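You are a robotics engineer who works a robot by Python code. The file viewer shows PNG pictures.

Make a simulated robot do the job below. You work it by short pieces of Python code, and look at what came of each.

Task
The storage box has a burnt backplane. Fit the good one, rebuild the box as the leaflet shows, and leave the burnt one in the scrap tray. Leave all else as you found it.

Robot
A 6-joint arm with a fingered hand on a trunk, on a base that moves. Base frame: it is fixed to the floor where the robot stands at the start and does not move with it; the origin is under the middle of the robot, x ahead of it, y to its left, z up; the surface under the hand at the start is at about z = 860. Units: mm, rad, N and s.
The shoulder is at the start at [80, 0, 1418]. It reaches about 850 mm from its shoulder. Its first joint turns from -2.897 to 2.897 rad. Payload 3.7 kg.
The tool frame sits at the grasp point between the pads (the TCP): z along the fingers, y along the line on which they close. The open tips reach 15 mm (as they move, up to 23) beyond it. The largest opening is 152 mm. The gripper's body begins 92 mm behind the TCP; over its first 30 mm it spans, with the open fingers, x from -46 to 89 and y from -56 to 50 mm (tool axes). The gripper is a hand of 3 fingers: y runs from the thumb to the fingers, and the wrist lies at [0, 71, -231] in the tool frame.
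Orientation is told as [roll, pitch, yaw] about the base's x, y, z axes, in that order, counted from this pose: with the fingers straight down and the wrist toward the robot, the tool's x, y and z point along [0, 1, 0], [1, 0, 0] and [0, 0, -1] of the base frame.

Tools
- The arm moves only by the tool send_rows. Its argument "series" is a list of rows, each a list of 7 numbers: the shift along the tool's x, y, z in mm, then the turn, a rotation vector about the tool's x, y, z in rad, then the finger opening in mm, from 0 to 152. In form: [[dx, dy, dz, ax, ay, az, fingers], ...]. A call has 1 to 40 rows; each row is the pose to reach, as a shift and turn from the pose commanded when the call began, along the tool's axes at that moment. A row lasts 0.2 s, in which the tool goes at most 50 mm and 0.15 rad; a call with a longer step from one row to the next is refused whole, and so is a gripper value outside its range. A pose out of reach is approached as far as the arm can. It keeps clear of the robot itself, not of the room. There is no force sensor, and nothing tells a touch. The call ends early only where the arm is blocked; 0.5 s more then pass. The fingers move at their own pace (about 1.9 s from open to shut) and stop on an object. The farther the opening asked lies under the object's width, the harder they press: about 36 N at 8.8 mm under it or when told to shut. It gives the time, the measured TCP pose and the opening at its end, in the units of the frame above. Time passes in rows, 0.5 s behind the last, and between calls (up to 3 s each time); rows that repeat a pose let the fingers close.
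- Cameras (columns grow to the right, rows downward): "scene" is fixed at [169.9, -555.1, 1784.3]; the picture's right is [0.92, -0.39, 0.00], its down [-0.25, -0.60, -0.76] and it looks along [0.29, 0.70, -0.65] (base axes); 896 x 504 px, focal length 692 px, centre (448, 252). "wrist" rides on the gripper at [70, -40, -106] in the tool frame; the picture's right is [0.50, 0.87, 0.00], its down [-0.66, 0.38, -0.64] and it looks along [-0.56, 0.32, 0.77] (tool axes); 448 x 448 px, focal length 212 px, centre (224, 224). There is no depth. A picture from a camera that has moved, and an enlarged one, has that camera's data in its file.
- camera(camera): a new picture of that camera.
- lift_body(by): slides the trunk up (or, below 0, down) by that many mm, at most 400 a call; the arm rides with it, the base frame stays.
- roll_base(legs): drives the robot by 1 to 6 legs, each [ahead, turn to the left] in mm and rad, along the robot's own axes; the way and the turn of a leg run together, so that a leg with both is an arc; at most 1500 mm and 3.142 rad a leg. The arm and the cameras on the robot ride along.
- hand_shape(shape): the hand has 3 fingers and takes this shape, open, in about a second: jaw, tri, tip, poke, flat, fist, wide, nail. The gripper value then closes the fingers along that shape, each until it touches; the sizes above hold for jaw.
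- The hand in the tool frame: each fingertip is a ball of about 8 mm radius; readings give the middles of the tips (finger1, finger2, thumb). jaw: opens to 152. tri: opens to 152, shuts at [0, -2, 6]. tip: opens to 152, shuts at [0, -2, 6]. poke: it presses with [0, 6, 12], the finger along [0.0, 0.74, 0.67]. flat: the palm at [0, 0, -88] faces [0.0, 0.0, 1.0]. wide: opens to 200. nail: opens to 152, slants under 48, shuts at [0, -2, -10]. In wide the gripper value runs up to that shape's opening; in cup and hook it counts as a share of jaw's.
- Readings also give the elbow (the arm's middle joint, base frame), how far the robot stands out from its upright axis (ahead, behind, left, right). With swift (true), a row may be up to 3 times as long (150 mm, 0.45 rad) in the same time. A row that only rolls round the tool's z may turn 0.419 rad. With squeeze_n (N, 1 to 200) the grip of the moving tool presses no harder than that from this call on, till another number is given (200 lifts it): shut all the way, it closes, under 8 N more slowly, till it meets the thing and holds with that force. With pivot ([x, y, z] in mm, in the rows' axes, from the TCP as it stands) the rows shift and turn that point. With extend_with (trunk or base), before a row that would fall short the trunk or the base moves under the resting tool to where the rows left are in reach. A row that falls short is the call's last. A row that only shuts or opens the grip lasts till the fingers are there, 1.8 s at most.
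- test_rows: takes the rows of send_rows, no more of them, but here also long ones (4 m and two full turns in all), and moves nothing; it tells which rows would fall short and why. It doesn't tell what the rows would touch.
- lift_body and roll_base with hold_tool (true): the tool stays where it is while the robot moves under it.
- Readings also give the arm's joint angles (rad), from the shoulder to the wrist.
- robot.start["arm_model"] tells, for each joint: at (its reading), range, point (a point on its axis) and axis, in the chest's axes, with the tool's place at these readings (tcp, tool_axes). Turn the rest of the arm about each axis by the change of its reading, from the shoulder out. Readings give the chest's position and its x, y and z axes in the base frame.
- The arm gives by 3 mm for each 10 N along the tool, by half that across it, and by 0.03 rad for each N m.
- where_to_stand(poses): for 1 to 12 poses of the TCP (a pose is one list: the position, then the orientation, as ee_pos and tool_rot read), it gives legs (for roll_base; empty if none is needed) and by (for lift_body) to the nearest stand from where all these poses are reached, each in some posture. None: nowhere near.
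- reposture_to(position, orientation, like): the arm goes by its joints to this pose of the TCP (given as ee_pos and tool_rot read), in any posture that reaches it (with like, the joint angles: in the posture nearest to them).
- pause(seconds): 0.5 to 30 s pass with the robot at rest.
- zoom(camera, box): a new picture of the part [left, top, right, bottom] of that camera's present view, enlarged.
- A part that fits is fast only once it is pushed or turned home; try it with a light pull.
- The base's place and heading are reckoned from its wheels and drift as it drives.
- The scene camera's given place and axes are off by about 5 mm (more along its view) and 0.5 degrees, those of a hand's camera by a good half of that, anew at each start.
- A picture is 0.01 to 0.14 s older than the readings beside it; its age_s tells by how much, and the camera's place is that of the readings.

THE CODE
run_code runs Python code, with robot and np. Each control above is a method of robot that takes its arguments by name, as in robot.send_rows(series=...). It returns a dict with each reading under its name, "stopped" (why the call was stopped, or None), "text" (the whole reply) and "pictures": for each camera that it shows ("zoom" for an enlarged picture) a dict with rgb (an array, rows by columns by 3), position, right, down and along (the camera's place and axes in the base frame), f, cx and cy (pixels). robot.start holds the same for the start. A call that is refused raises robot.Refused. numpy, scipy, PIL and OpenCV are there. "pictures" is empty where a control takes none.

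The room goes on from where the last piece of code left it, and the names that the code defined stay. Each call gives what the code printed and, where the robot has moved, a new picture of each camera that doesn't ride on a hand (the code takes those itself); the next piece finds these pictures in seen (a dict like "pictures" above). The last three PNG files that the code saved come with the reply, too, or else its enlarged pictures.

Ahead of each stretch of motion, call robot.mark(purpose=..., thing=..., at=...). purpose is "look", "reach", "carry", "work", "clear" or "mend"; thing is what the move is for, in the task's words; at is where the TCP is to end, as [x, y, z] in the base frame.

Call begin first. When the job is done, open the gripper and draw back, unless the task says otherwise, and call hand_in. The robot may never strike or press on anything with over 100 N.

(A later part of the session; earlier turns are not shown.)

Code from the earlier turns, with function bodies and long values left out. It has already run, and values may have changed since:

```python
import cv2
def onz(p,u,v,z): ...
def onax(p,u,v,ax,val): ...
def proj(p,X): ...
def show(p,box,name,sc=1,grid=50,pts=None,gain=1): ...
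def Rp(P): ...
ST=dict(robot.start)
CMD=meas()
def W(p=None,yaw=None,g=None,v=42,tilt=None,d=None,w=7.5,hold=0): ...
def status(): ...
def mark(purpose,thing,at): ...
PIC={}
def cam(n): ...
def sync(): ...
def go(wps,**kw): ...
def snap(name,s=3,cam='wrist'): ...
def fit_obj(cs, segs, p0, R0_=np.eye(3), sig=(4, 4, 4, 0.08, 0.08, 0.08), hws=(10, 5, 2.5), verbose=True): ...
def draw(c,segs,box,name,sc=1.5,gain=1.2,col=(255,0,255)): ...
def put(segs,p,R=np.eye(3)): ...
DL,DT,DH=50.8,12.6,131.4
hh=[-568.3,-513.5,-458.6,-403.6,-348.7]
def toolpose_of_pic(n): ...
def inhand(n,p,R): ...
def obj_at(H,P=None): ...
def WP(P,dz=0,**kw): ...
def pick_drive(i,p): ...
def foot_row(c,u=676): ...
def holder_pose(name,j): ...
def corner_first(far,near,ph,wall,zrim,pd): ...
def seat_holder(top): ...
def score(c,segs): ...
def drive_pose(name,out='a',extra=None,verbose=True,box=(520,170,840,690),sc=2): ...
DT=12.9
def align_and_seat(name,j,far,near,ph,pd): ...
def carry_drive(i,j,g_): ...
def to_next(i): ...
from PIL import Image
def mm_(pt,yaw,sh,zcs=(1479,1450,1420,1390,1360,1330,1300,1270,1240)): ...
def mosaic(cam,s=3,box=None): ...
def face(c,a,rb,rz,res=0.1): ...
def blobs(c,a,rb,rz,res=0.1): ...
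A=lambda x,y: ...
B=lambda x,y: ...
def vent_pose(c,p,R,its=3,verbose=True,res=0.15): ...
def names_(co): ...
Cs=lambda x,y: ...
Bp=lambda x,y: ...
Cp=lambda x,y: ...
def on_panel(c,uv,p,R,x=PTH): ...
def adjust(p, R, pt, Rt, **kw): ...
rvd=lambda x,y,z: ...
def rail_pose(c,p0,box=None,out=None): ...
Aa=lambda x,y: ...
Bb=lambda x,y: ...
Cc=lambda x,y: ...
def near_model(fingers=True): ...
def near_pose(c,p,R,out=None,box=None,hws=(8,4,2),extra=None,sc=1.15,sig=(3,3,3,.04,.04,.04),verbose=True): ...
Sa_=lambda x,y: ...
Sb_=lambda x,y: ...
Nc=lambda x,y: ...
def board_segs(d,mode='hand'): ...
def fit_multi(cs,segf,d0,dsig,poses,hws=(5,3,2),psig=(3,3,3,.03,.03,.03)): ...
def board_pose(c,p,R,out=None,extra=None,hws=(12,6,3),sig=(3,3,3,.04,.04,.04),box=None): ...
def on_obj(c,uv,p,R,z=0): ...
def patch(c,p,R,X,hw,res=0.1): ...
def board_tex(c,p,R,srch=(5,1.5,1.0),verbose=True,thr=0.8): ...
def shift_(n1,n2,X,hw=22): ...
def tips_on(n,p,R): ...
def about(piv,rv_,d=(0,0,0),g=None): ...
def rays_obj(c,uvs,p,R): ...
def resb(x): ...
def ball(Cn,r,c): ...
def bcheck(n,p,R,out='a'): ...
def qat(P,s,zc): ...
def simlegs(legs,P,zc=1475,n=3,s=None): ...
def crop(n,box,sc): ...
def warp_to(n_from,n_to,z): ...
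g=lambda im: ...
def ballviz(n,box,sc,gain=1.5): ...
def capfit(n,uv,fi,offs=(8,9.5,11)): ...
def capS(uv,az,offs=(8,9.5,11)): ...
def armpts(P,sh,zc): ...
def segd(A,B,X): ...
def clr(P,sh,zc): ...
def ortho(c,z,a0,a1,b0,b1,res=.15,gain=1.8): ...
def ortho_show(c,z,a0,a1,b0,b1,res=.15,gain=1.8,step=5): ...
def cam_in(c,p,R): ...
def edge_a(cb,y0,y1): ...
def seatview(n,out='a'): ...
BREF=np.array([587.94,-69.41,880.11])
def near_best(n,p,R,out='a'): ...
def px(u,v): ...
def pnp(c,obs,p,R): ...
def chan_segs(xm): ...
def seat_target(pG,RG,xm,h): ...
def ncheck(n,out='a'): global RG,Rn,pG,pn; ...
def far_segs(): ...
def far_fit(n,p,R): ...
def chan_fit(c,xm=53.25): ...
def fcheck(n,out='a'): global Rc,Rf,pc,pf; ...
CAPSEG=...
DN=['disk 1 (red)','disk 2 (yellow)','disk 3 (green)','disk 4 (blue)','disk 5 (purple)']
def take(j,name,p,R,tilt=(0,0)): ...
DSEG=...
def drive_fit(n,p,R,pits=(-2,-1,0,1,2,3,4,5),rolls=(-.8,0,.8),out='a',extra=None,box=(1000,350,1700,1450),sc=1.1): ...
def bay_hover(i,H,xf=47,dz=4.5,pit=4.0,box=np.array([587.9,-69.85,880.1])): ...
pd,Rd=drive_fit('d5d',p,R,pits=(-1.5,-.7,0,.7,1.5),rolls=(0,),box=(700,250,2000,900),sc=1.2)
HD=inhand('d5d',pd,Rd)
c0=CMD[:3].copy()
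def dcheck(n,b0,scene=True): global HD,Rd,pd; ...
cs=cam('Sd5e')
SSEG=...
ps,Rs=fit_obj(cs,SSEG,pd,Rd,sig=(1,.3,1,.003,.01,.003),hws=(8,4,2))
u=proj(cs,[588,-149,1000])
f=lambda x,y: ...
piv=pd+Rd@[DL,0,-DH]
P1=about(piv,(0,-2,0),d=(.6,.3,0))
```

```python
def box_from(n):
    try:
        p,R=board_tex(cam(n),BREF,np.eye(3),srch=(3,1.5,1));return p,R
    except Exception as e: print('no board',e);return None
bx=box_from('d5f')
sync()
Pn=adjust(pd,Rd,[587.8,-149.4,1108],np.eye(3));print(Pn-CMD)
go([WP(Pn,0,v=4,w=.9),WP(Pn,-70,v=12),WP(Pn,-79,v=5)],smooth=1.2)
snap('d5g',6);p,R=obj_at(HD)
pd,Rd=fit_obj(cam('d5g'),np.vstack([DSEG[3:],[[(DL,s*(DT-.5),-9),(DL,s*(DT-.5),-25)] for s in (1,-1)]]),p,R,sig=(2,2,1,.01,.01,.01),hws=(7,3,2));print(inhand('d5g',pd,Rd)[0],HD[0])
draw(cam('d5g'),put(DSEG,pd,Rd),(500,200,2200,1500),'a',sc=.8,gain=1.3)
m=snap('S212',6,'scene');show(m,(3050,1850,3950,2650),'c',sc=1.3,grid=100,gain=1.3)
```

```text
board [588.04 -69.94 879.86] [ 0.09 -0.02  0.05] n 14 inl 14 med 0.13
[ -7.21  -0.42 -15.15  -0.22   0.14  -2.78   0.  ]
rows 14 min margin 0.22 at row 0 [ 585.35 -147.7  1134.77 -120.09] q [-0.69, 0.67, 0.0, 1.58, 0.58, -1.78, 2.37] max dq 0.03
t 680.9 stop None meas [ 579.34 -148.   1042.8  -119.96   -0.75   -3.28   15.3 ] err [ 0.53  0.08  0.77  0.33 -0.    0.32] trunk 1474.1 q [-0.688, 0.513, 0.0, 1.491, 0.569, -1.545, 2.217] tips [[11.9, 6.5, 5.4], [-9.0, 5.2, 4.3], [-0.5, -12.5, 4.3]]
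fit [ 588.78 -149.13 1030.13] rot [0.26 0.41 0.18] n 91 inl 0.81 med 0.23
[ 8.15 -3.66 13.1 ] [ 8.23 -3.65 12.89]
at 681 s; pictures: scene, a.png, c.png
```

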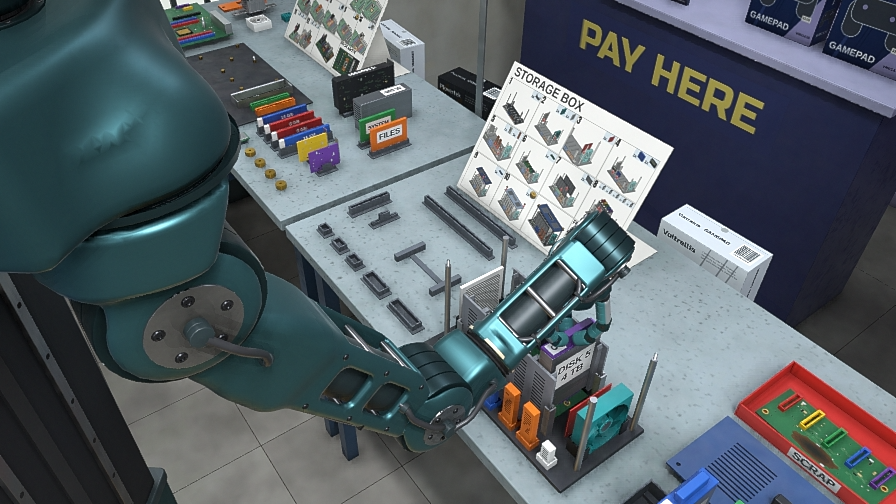

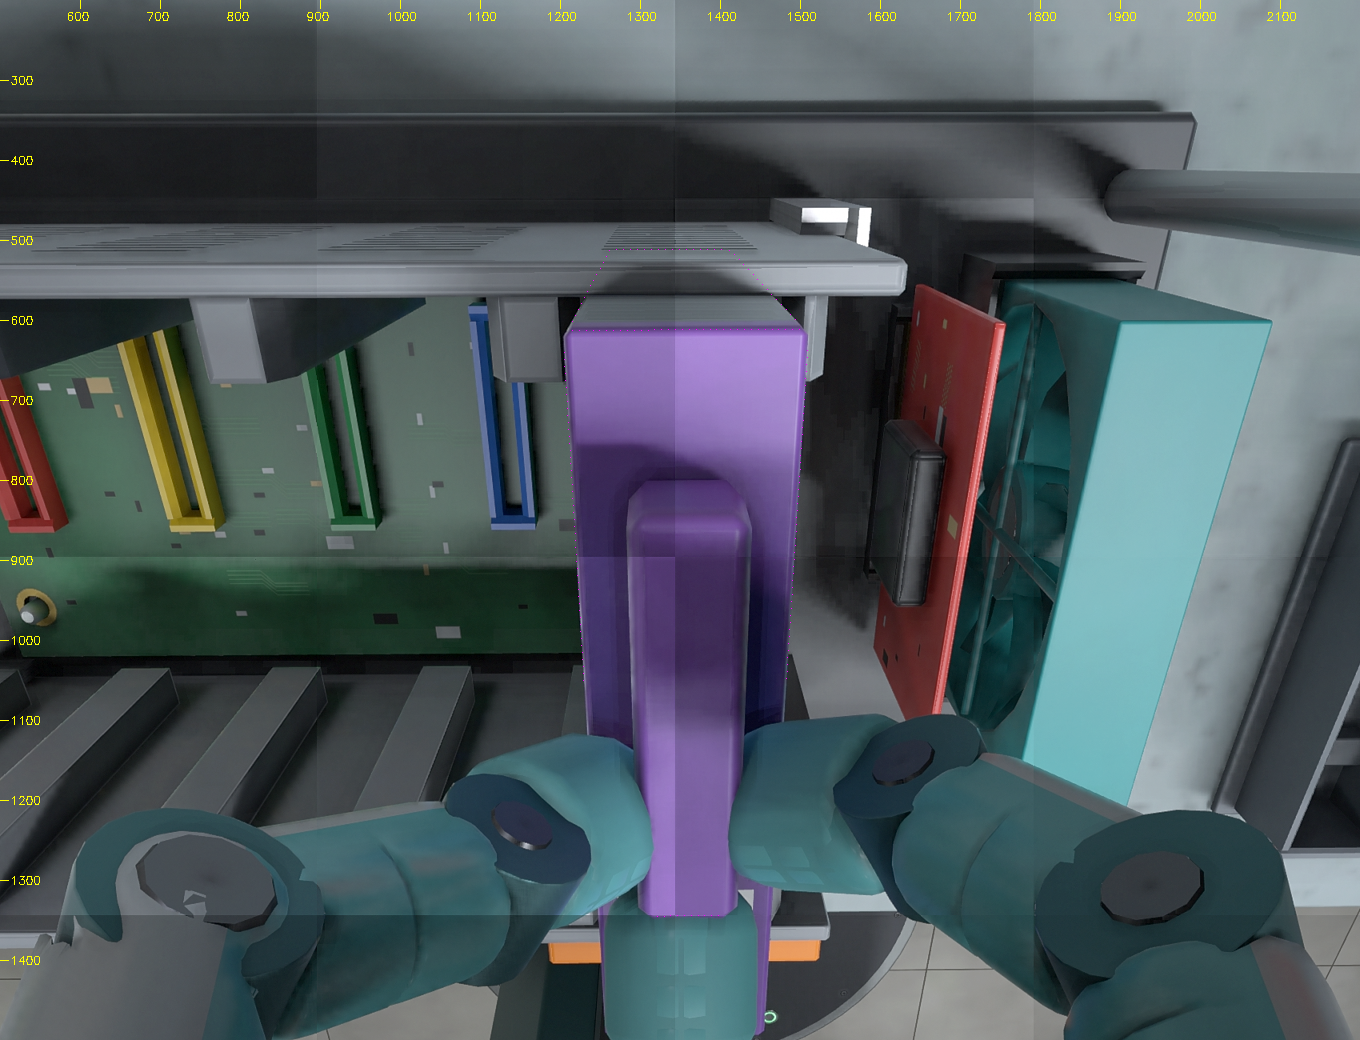

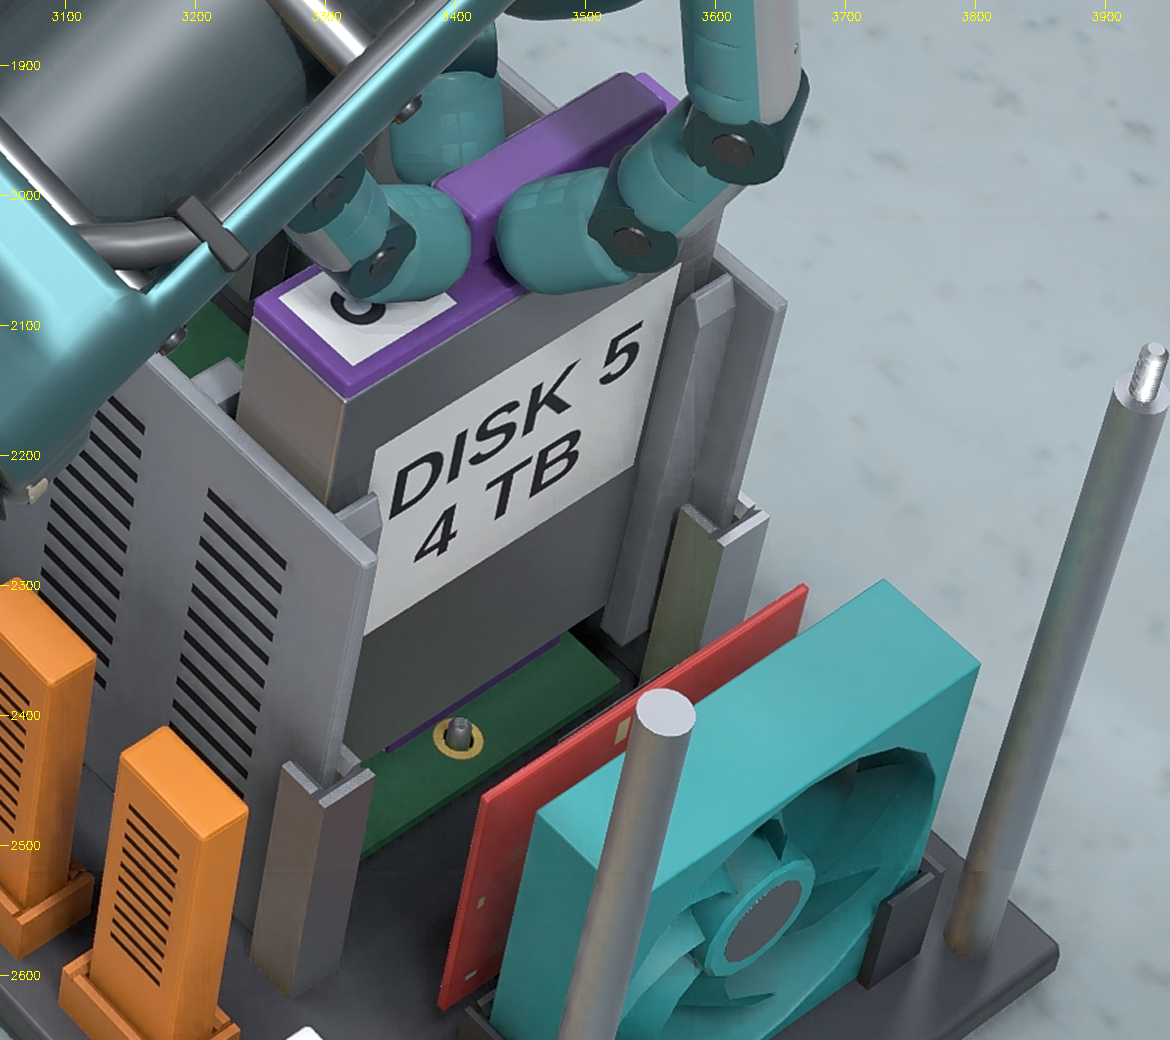

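```python
import inspect
status()
print([k for k in PIC.keys()][-20:])
m=snap('Sq0',6,'scene');u=proj(cam('Sq0'),[588,-149,1000]);show(m,(u[0]-430,u[1]-320,u[0]+430,u[1]+440),'c',sc=1.5,grid=100,gain=1.3)
m=snap('q0',3);show(m,None,'a',sc=1) if False else Image.fromarray(m['rgb']).save('a.png')
print(DSEG,CAPSEG)
```

```text
t 680.9 stop None meas [ 579.34 -148.   1042.8  -119.96   -0.75   -3.28   15.3 ] err [ 0.53  0.08  0.77  0.33 -0.    0.32] trunk 1474.1 q [-0.688, 0.513, 0.0, 1.491, 0.569, -1.545, 2.217] tips [[11.9, 6.5, 5.4], [-9.0, 5.2, 4.3], [-0.5, -12.5, 4.3]]
['r1', 'r2', 'r3', 'S207', 'r4', 'r5', 'S208', 'r6', 'd5a', 'S209', 'd5b', 'd5c', 'd5d', 'S211', 'd5e', 'Sd5e', 'd5f', 'Sd5f', 'd5g', 'S212']
[[[  50.8  -12.4   -9. ]
  [  50.8  -12.4 -128.4]]

 [[  50.8   12.4   -9. ]
  [  50.8   12.4 -128.4]]

 [[  50.8  -10.9 -131.4]
  [  50.8   10.9 -131.4]]

 [[  50.8  -11.9   -0.8]
  [  50.8   11.9   -0.8]]

 [[  48.8  -12.9   -0.8]
  [  12.   -12.9   -0.8]]

 [[  48.8   12.9   -0.8]
  [  12.    12.9   -0.8]]

 [[ -14.6   -4.    13.8]
  [ -14.6    4.    13.8]]] [[[ 50.8 -11.9  -0.8]
  [ 50.8  11.9  -0.8]]

 [[ 48.8 -12.9  -0.8]
  [  5.  -12.9  -0.8]]

 [[ 48.8  12.9  -0.8]
  [  5.   12.9  -0.8]]

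 [[-14.6  -4.   13.8]
  [-14.6   4.   13.8]]

 [[-50.8 -11.9  -0.8]
  [-50.8  11.9  -0.8]]]
at 681 s; pictures: c.png, a.png
```

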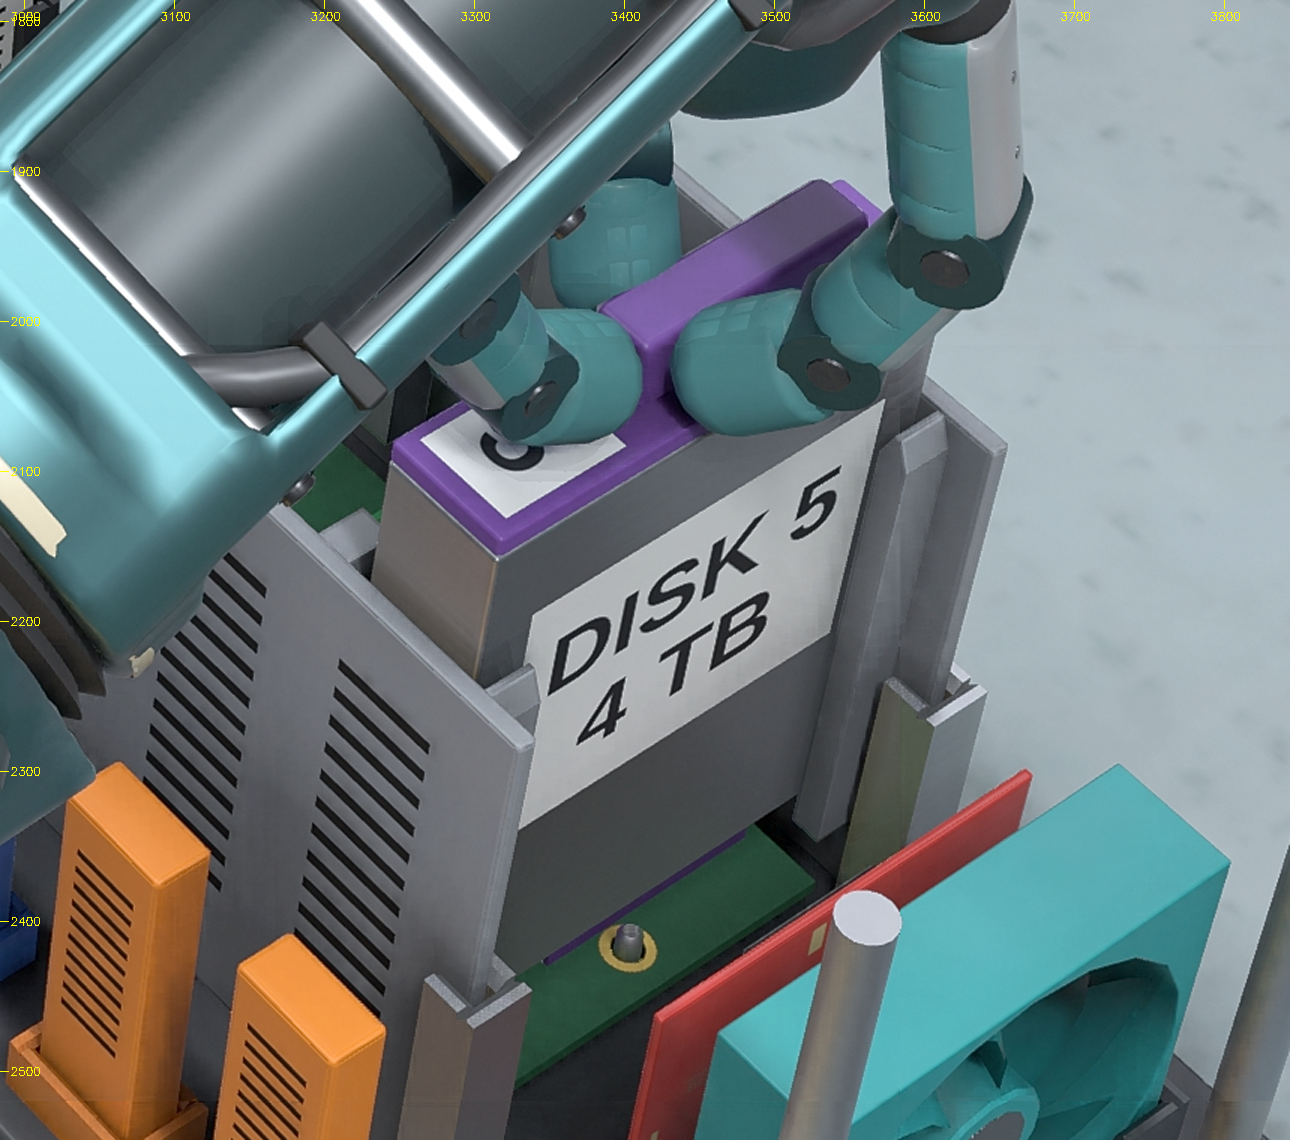

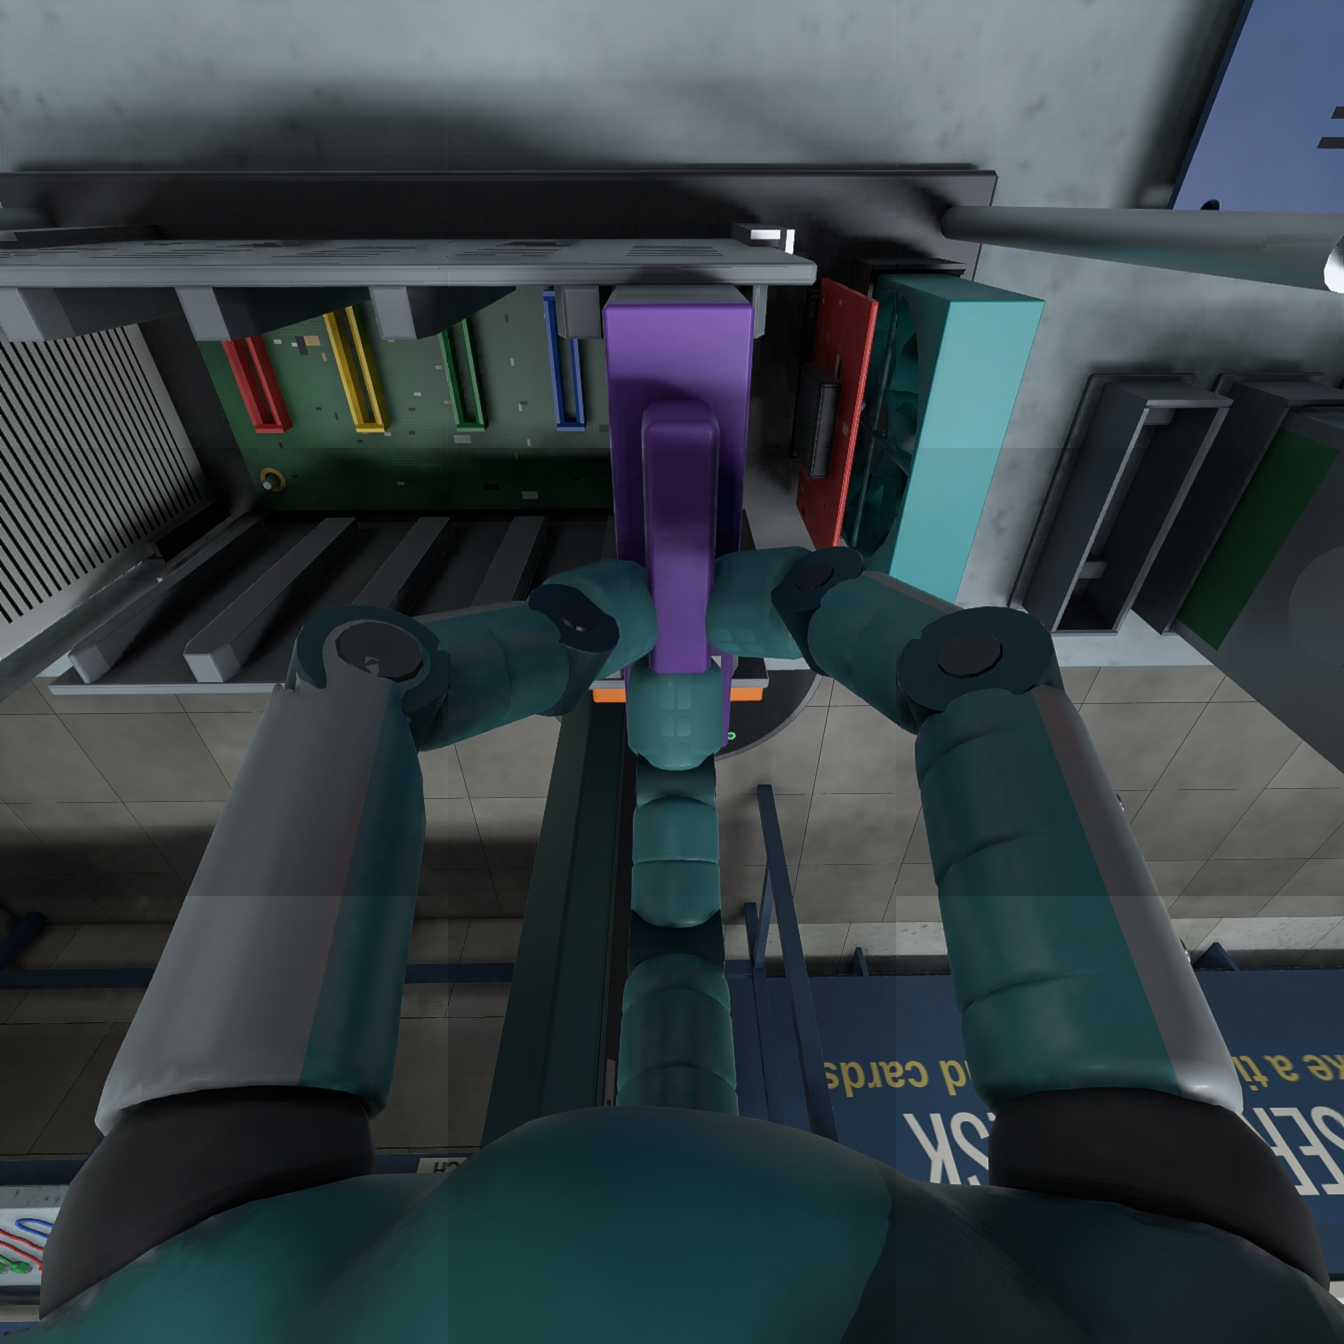

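```python
def lab_shift(n0,n1,X,hw=70,srch=110):
    # vertical travel of the patch round X between two scene pictures
    c0,c1=cam(n0),cam(n1);u=proj(c0,X).round().astype(int)
    g0=cv2.cvtColor(c0['rgb'],cv2.COLOR_RGB2GRAY).astype(np.float32);g1=cv2.cvtColor(c1['rgb'],cv2.COLOR_RGB2GRAY).astype(np.float32)
    T=g0[u[1]-hw:u[1]+hw,u[0]-hw:u[0]+hw];I=g1[u[1]-hw-srch:u[1]+hw+srch,u[0]-hw-srch:u[0]+hw+srch]
    r=cv2.matchTemplate(I,T,cv2.TM_CCOEFF_NORMED);_,mx,_,(x,y)=cv2.minMaxLoc(r)
    sub=lambda a,b,c:0.5*(a-c)/(a-2*b+c)
    d=np.array([x+sub(*r[y,x-1:x+2]),y+sub(*r[y-1:y+2,x])])-srch
    X=np.array(X,float);J=np.array([proj(c0,X+e)-proj(c0,X) for e in np.eye(3)[[0,2]]]).T
    s=np.linalg.solve(J,d);print('px',d.round(1),'da,dz',s.round(2),'corr %.2f'%mx);return s
mark('work',DN[4],[578.4,-148.1,1027])
P0=CMD.copy()
go([W(P0[:3]+[-.4,0,-11.5],v=2.0,hold=1)],smooth=.6)
m=snap('Sq1',6,'scene');u=proj(cam('Sq1'),[588,-149,1000]);show(m,(u[0]-430,u[1]-320,u[0]+430,u[1]+440),'c',sc=1.5,grid=100,gain=1.3)
lab_shift('Sq0','Sq1',[590,-162,995],hw=60)
```

```text
rows 8 min margin 0.47 at row 0 [ 578.76 -148.08 1040.75 -120.29] q [-0.69, 0.5, 0.0, 1.5, 0.57, -1.53, 2.22] max dq 0.00
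t 683.0 stop None meas [ 577.9  -147.22 1033.47 -120.05   -0.85   -3.63   15.5 ] err [-0.51  0.86  2.93  0.24 -0.1  -0.03] trunk 1474.2 q [-0.689, 0.501, 0.0, 1.473, 0.567, -1.513, 2.199] tips [[12.3, 7.0, 3.8], [-9.0, 5.2, 4.3], [-0.5, -12.5, 4.3]]
px [-7.9 25.2] da,dz [-1.07 -8.74] corr 0.97
at 683 s; pictures: scene, c.png
```

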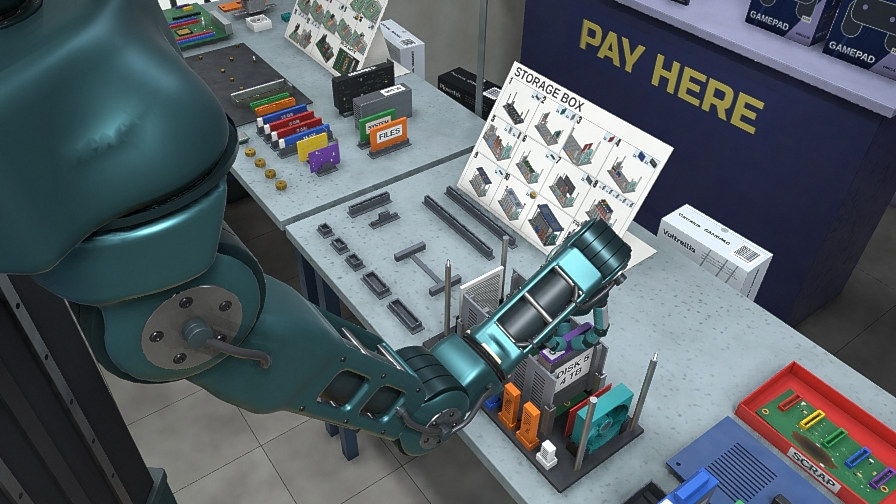

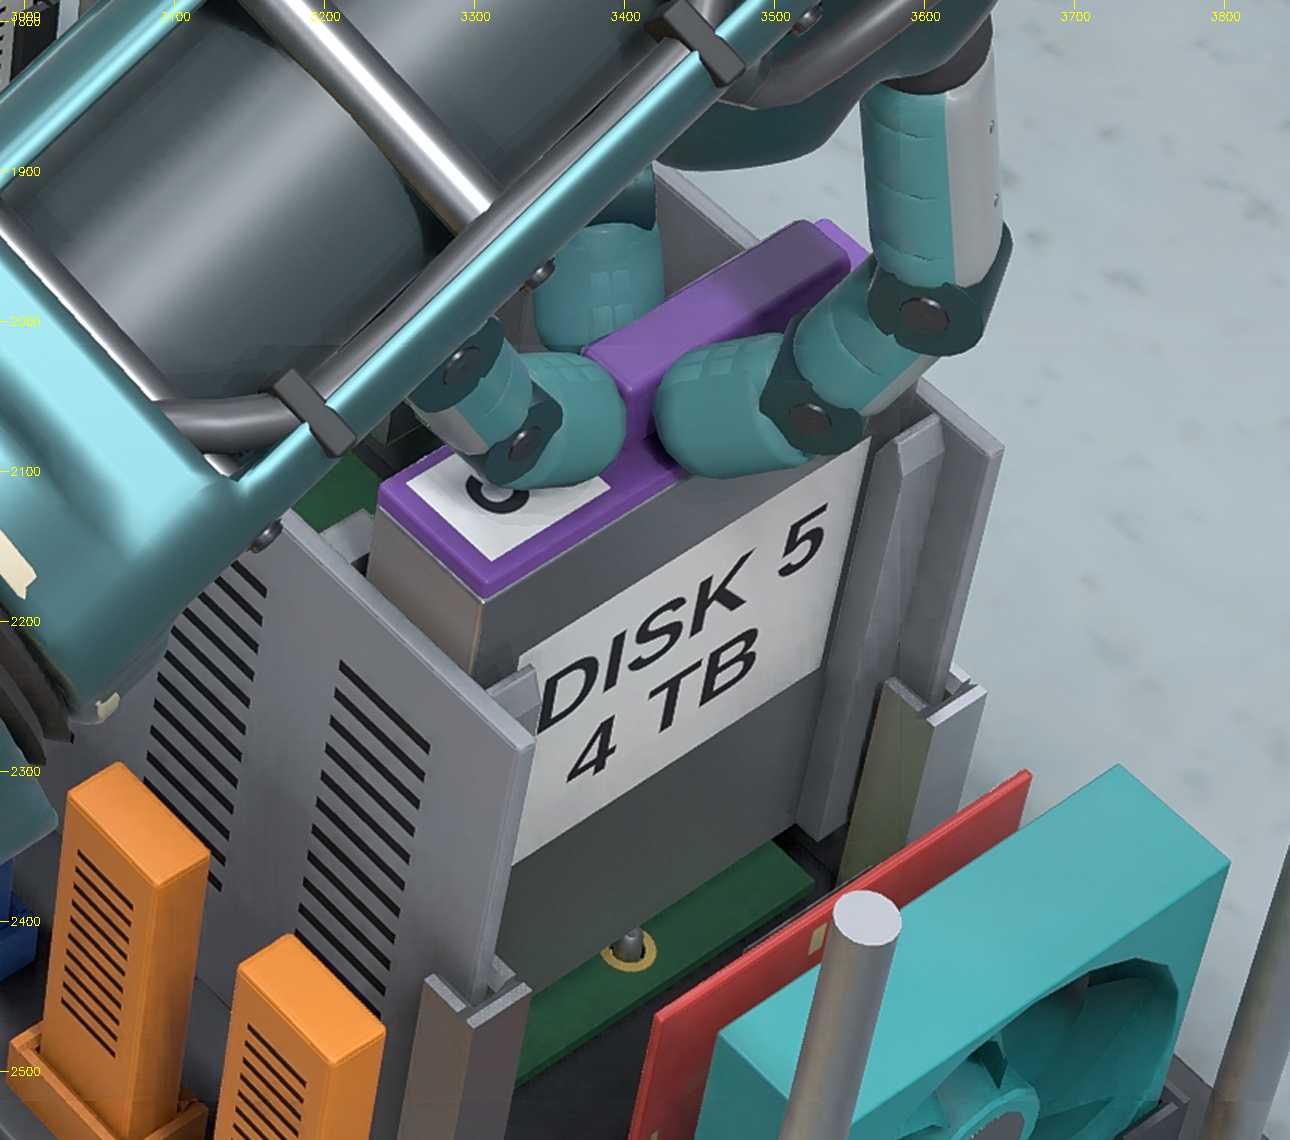

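```python
go([W(P0[:3]+[-.4,0,-17.5],v=2.0,hold=1)],smooth=.6)
m=snap('Sq2',6,'scene');u=proj(cam('Sq2'),[588,-149,1000]);show(m,(u[0]-430,u[1]-320,u[0]+430,u[1]+440),'c',sc=1.5,grid=100,gain=1.3)
lab_shift('Sq0','Sq2',[590,-162,995],hw=60)
snap('q2',6);c=cam('q2');p,R=obj_at(HD);p,R=fit_obj(c,DSEG[3:],p,R,sig=(2,2,2,.02,.02,.02),hws=(6,3,2));print(box_from('q2'))
draw(c,put(DSEG[3:],p,R),(1000,350,1700,1450),'a',sc=1.1,gain=1.3)
```

```text
rows 5 min margin 0.51 at row 0 [ 578.41 -148.08 1029.26 -120.29] q [-0.69, 0.5, 0.0, 1.46, 0.57, -1.5, 2.19] max dq 0.01
t 684.5 stop None meas [ 577.06 -147.68 1033.66 -120.07   -0.7    -4.05   15.8 ] err [-1.35  0.4   9.13  0.22  0.05 -0.45] trunk 1474.9 q [-0.686, 0.497, 0.0, 1.475, 0.571, -1.508, 2.194] tips [[12.3, 7.0, 3.8], [-9.0, 5.2, 4.3], [-0.5, -12.5, 4.3]]
px [-8.1 27.1] da,dz [-1.01 -9.51] corr 0.96
fit [ 586.78 -148.86 1021.83] rot [0.51 0.77 0.06] n 86 inl 0.87 med 0.21
board [587.59 -68.45 880.32] [-0.09 -0.12  0.12] n 13 inl 13 med 0.20
(array([587.59, -68.45, 880.32]), array([[ 1., -0., -0.],
       [ 0.,  1.,  0.],
       [ 0., -0.,  1.]]))
at 684 s; pictures: scene, c.png, a.png
```

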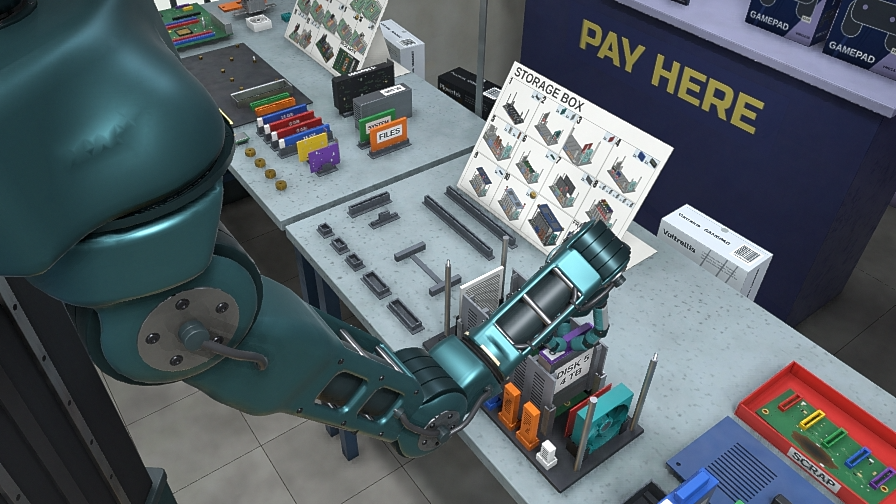

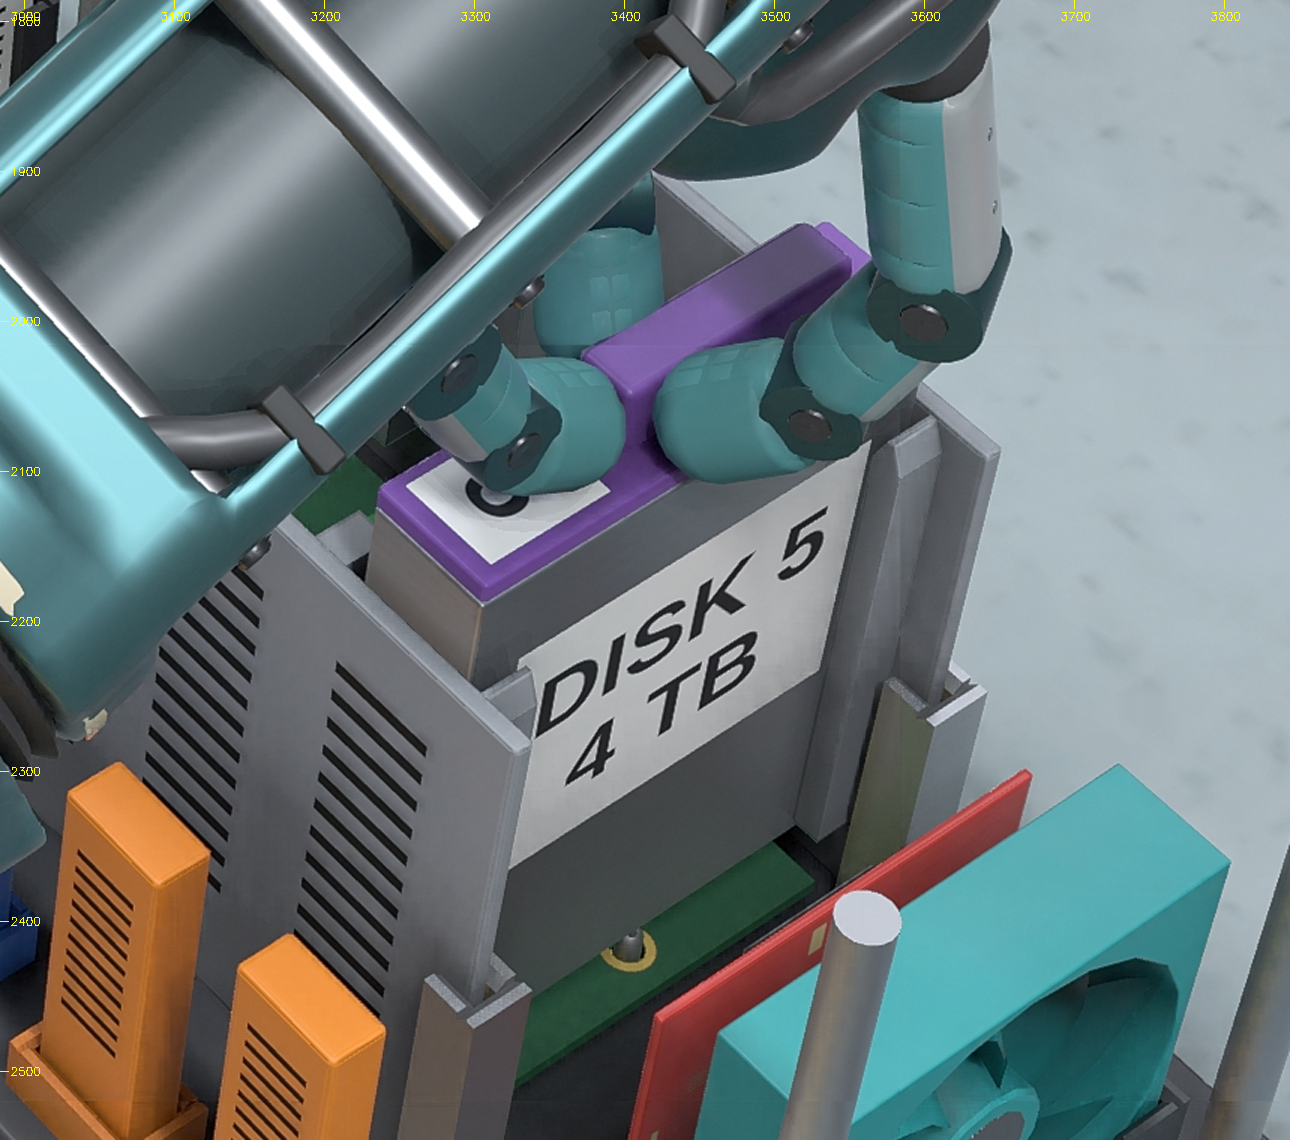

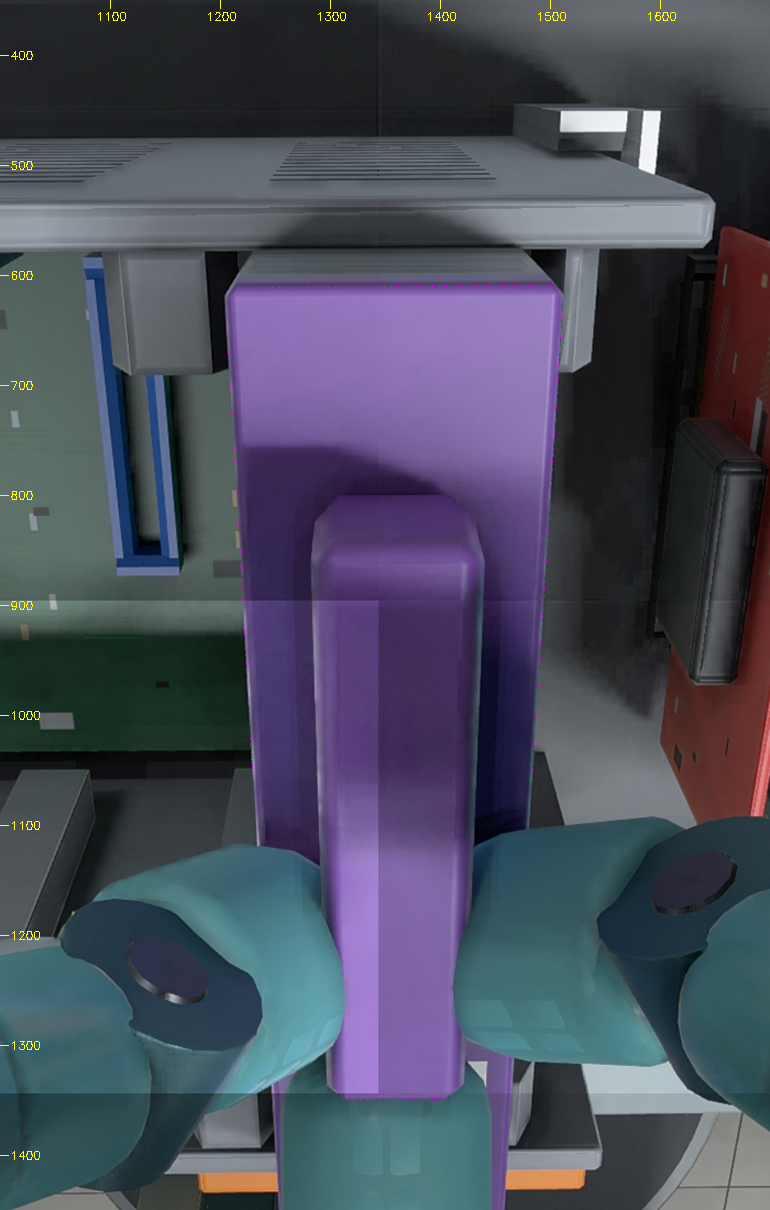

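```python
go([W(P0[:3]+[-.8,0,-6.3],v=3.0,hold=1)],smooth=.6)
m=snap('Sq3',6,'scene');u=proj(cam('Sq3'),[588,-149,1000]);show(m,(u[0]-430,u[1]-320,u[0]+430,u[1]+440),'c',sc=1.5,grid=100,gain=1.3)
lab_shift('Sq0','Sq3',[590,-162,995],hw=60)
```

```text
rows 6 min margin 0.50 at row 4 [ 578.01 -148.08 1035.73 -120.29] q [-0.69, 0.51, 0.0, 1.46, 0.57, -1.51, 2.2] max dq 0.01
t 686.2 stop None meas [ 577.24 -149.03 1033.65 -119.92   -0.76   -3.3    15.5 ] err [-0.77 -0.94 -2.08  0.37 -0.01  0.3 ] trunk 1473.7 q [-0.686, 0.501, 0.0, 1.477, 0.571, -1.524, 2.201] tips [[12.3, 7.0, 3.8], [-9.0, 5.2, 4.3], [-0.5, -12.5, 4.3]]
px [-8.1 27.1] da,dz [-1.   -9.52] corr 0.96
at 686 s; pictures: scene, c.png
```

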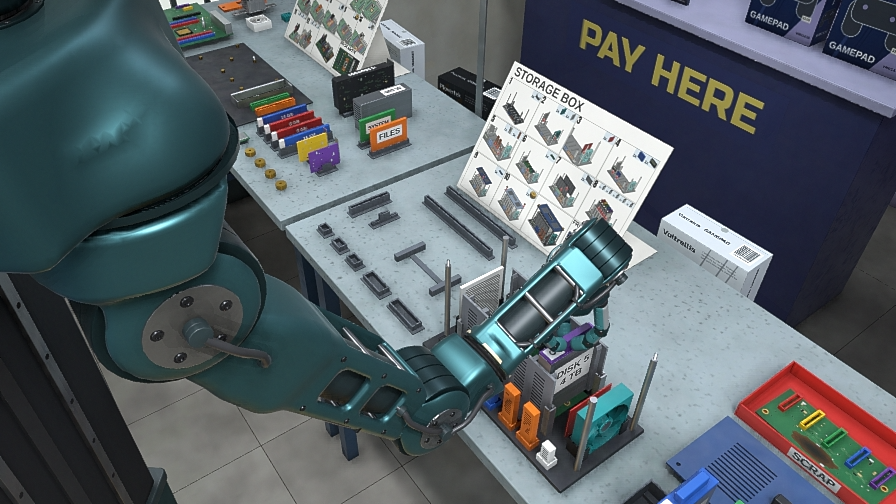

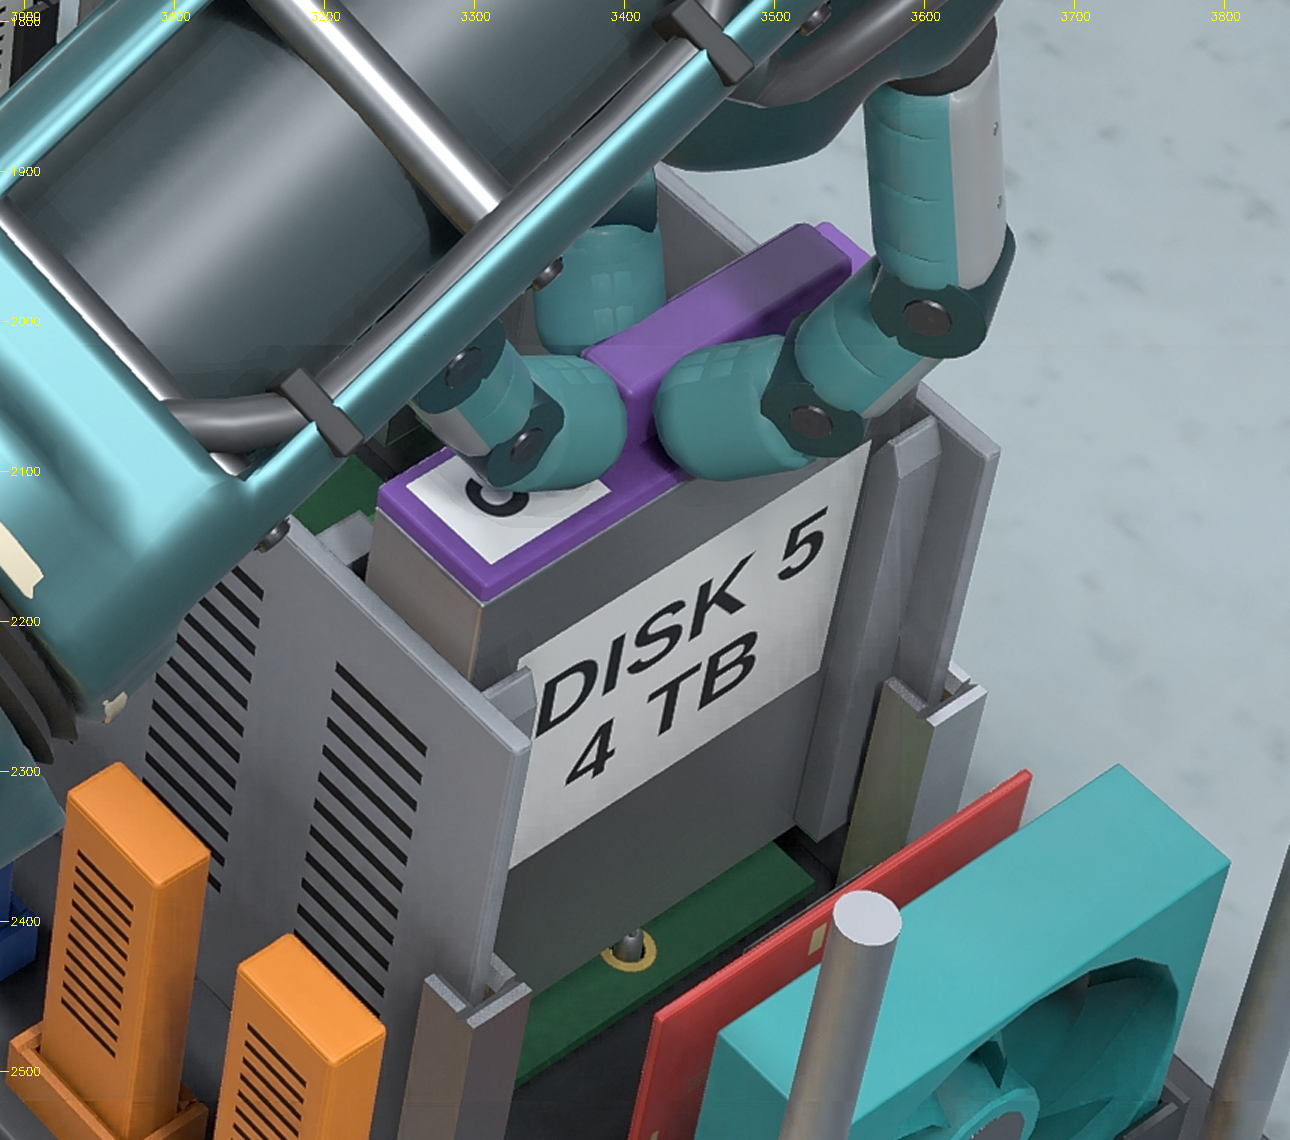

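```python
X=[588,-149,1000]
c0=cam('S0');u=proj(c0,X);show(c0,(u[0]-430*2/3,u[1]-320*2/3,u[0]+430*2/3,u[1]+440*2/3),'a',sc=2.25,grid=100,gain=1.3)
import copy
PIC['S0x']=dict(PIC['S0']);PIC['S0x']['rgb']=cv2.resize(PIC['S0']['rgb'],None,fx=1.5,fy=1.5,interpolation=cv2.INTER_CUBIC)
for k in('f','cx','cy'): PIC['S0x'][k]=PIC['S0'][k]*1.5
print({k:(PIC['S0x'][k],PIC['Sq3'][k]) for k in ('f','cx','cy')})
lab_shift('S0x','Sq3',[590,-162,985],hw=50);lab_shift('S0x','Sq3',[588,-235,965],hw=50)
```

```text
{'f': (4154.25, 4154.4), 'cx': (2688.0, 2688.0), 'cy': (1512.0, 1512.0)}
px [ 89.6 -89.5] da,dz [28.2 14.4] corr 0.24
px [ 70.6 -53.1] da,dz [23.81  2.08] corr 0.82
at 686 s; pictures: a.png
```

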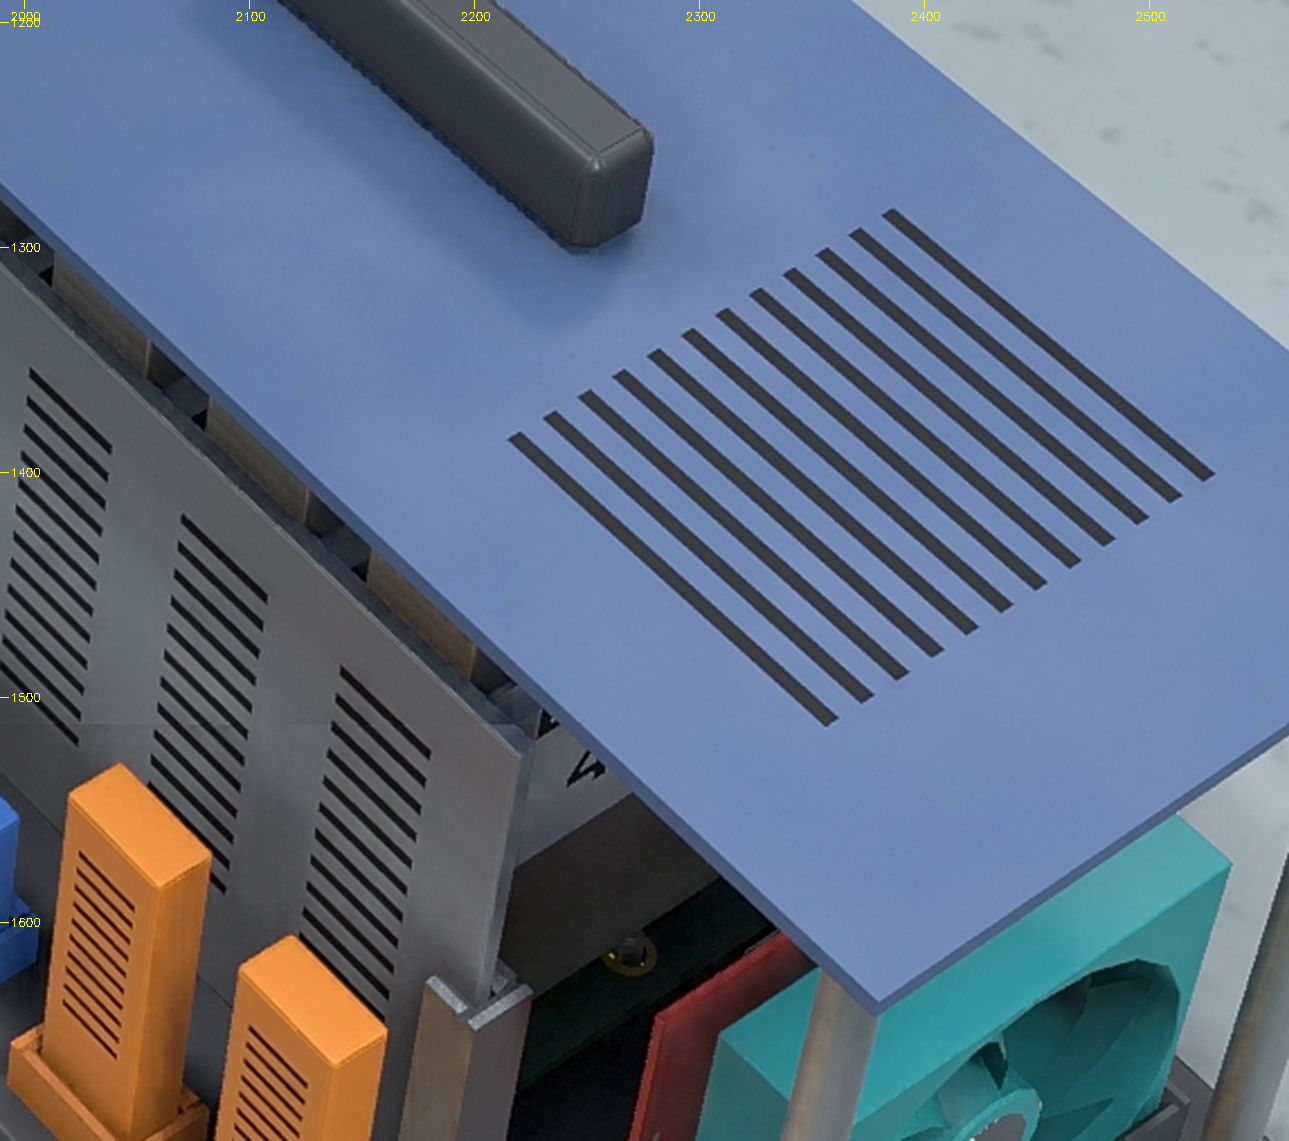

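```python
mark('clear',DN[4],[578,-149,1075])
go([W(CMD[:3]+[0,0,-1.5],g=27,hold=2)],smooth=.5)
print(ST['finger_gap'])
assert ST['finger_gap']>22
mark('reach',DN[3],[531,hh[3],1020])
go([W([578,-148.5,1062],v=14),W([572,-180,1092],tilt=[0,0],yaw=-120,v=30),W([545,-310,1092]),W([532,hh[3]+12,1068]),W([532,hh[3],1052],v=20)])
snap('e4a',6);c=cam('e4a');p,R=fit_obj(c,CAPSEG,[536.5,-403.2,1005.4],sig=(2,2,.5,1e-3,1e-3,.01),hws=(8,4,2))
draw(c,put(CAPSEG,p,R),(1000,350,1700,1650),'a',sc=1,gain=1.3);print(toolpose_of_pic('e4a')[0])
m=snap('Sq4',6,'scene');u=proj(cam('Sq4'),[588,-149,1000]);show(m,(u[0]-430,u[1]-320,u[0]+430,u[1]+440),'c',sc=1.5,grid=100,gain=1.3)
```

```text
rows 5 min margin 0.49 at row 0 [ 578.01 -148.08 1035.18 -120.29] q [-0.69, 0.5, 0.0, 1.48, 0.57, -1.52, 2.21] max dq 0.00
t 688.5 stop None meas [ 578.25 -149.24 1035.87 -120.01   -0.73   -3.8    26.3 ] err [ 0.24 -1.16  1.64  0.29  0.02 -0.2 ] trunk 1473.8 q [-0.686, 0.503, 0.0, 1.48, 0.571, -1.52, 2.199] tips [[18.4, 11.0, 6.3], [-16.9, 9.9, 4.6], [0.5, -21.1, 6.7]]
26.3
rows 12 min margin 0.11 at row 8 [ 538.62 -350.06 1080.22 -120.  ] q [-0.24, 0.6, 0.0, 1.48, 0.74, -1.9, 1.98] max dq 0.09
t 691.3 stop None meas [ 532.79 -405.4  1051.43 -119.96    0.02    0.11   26.4 ] err [ 0.79 -1.8  -0.57  0.04  0.02  0.11] trunk 1473.8 q [-0.127, 0.637, 0.0, 1.302, 0.735, -1.861, 1.803] tips [[18.4, 11.0, 6.3], [-18.7, 10.7, 5.9], [0.5, -21.1, 6.7]]
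fit [ 536.18 -404.25 1005.06] rot [ 0.    0.   -0.08] n 96 inl 0.69 med 0.22
[ 533.04 -405.29 1051.3 ]
at 691 s; pictures: scene, a.png, c.png
```

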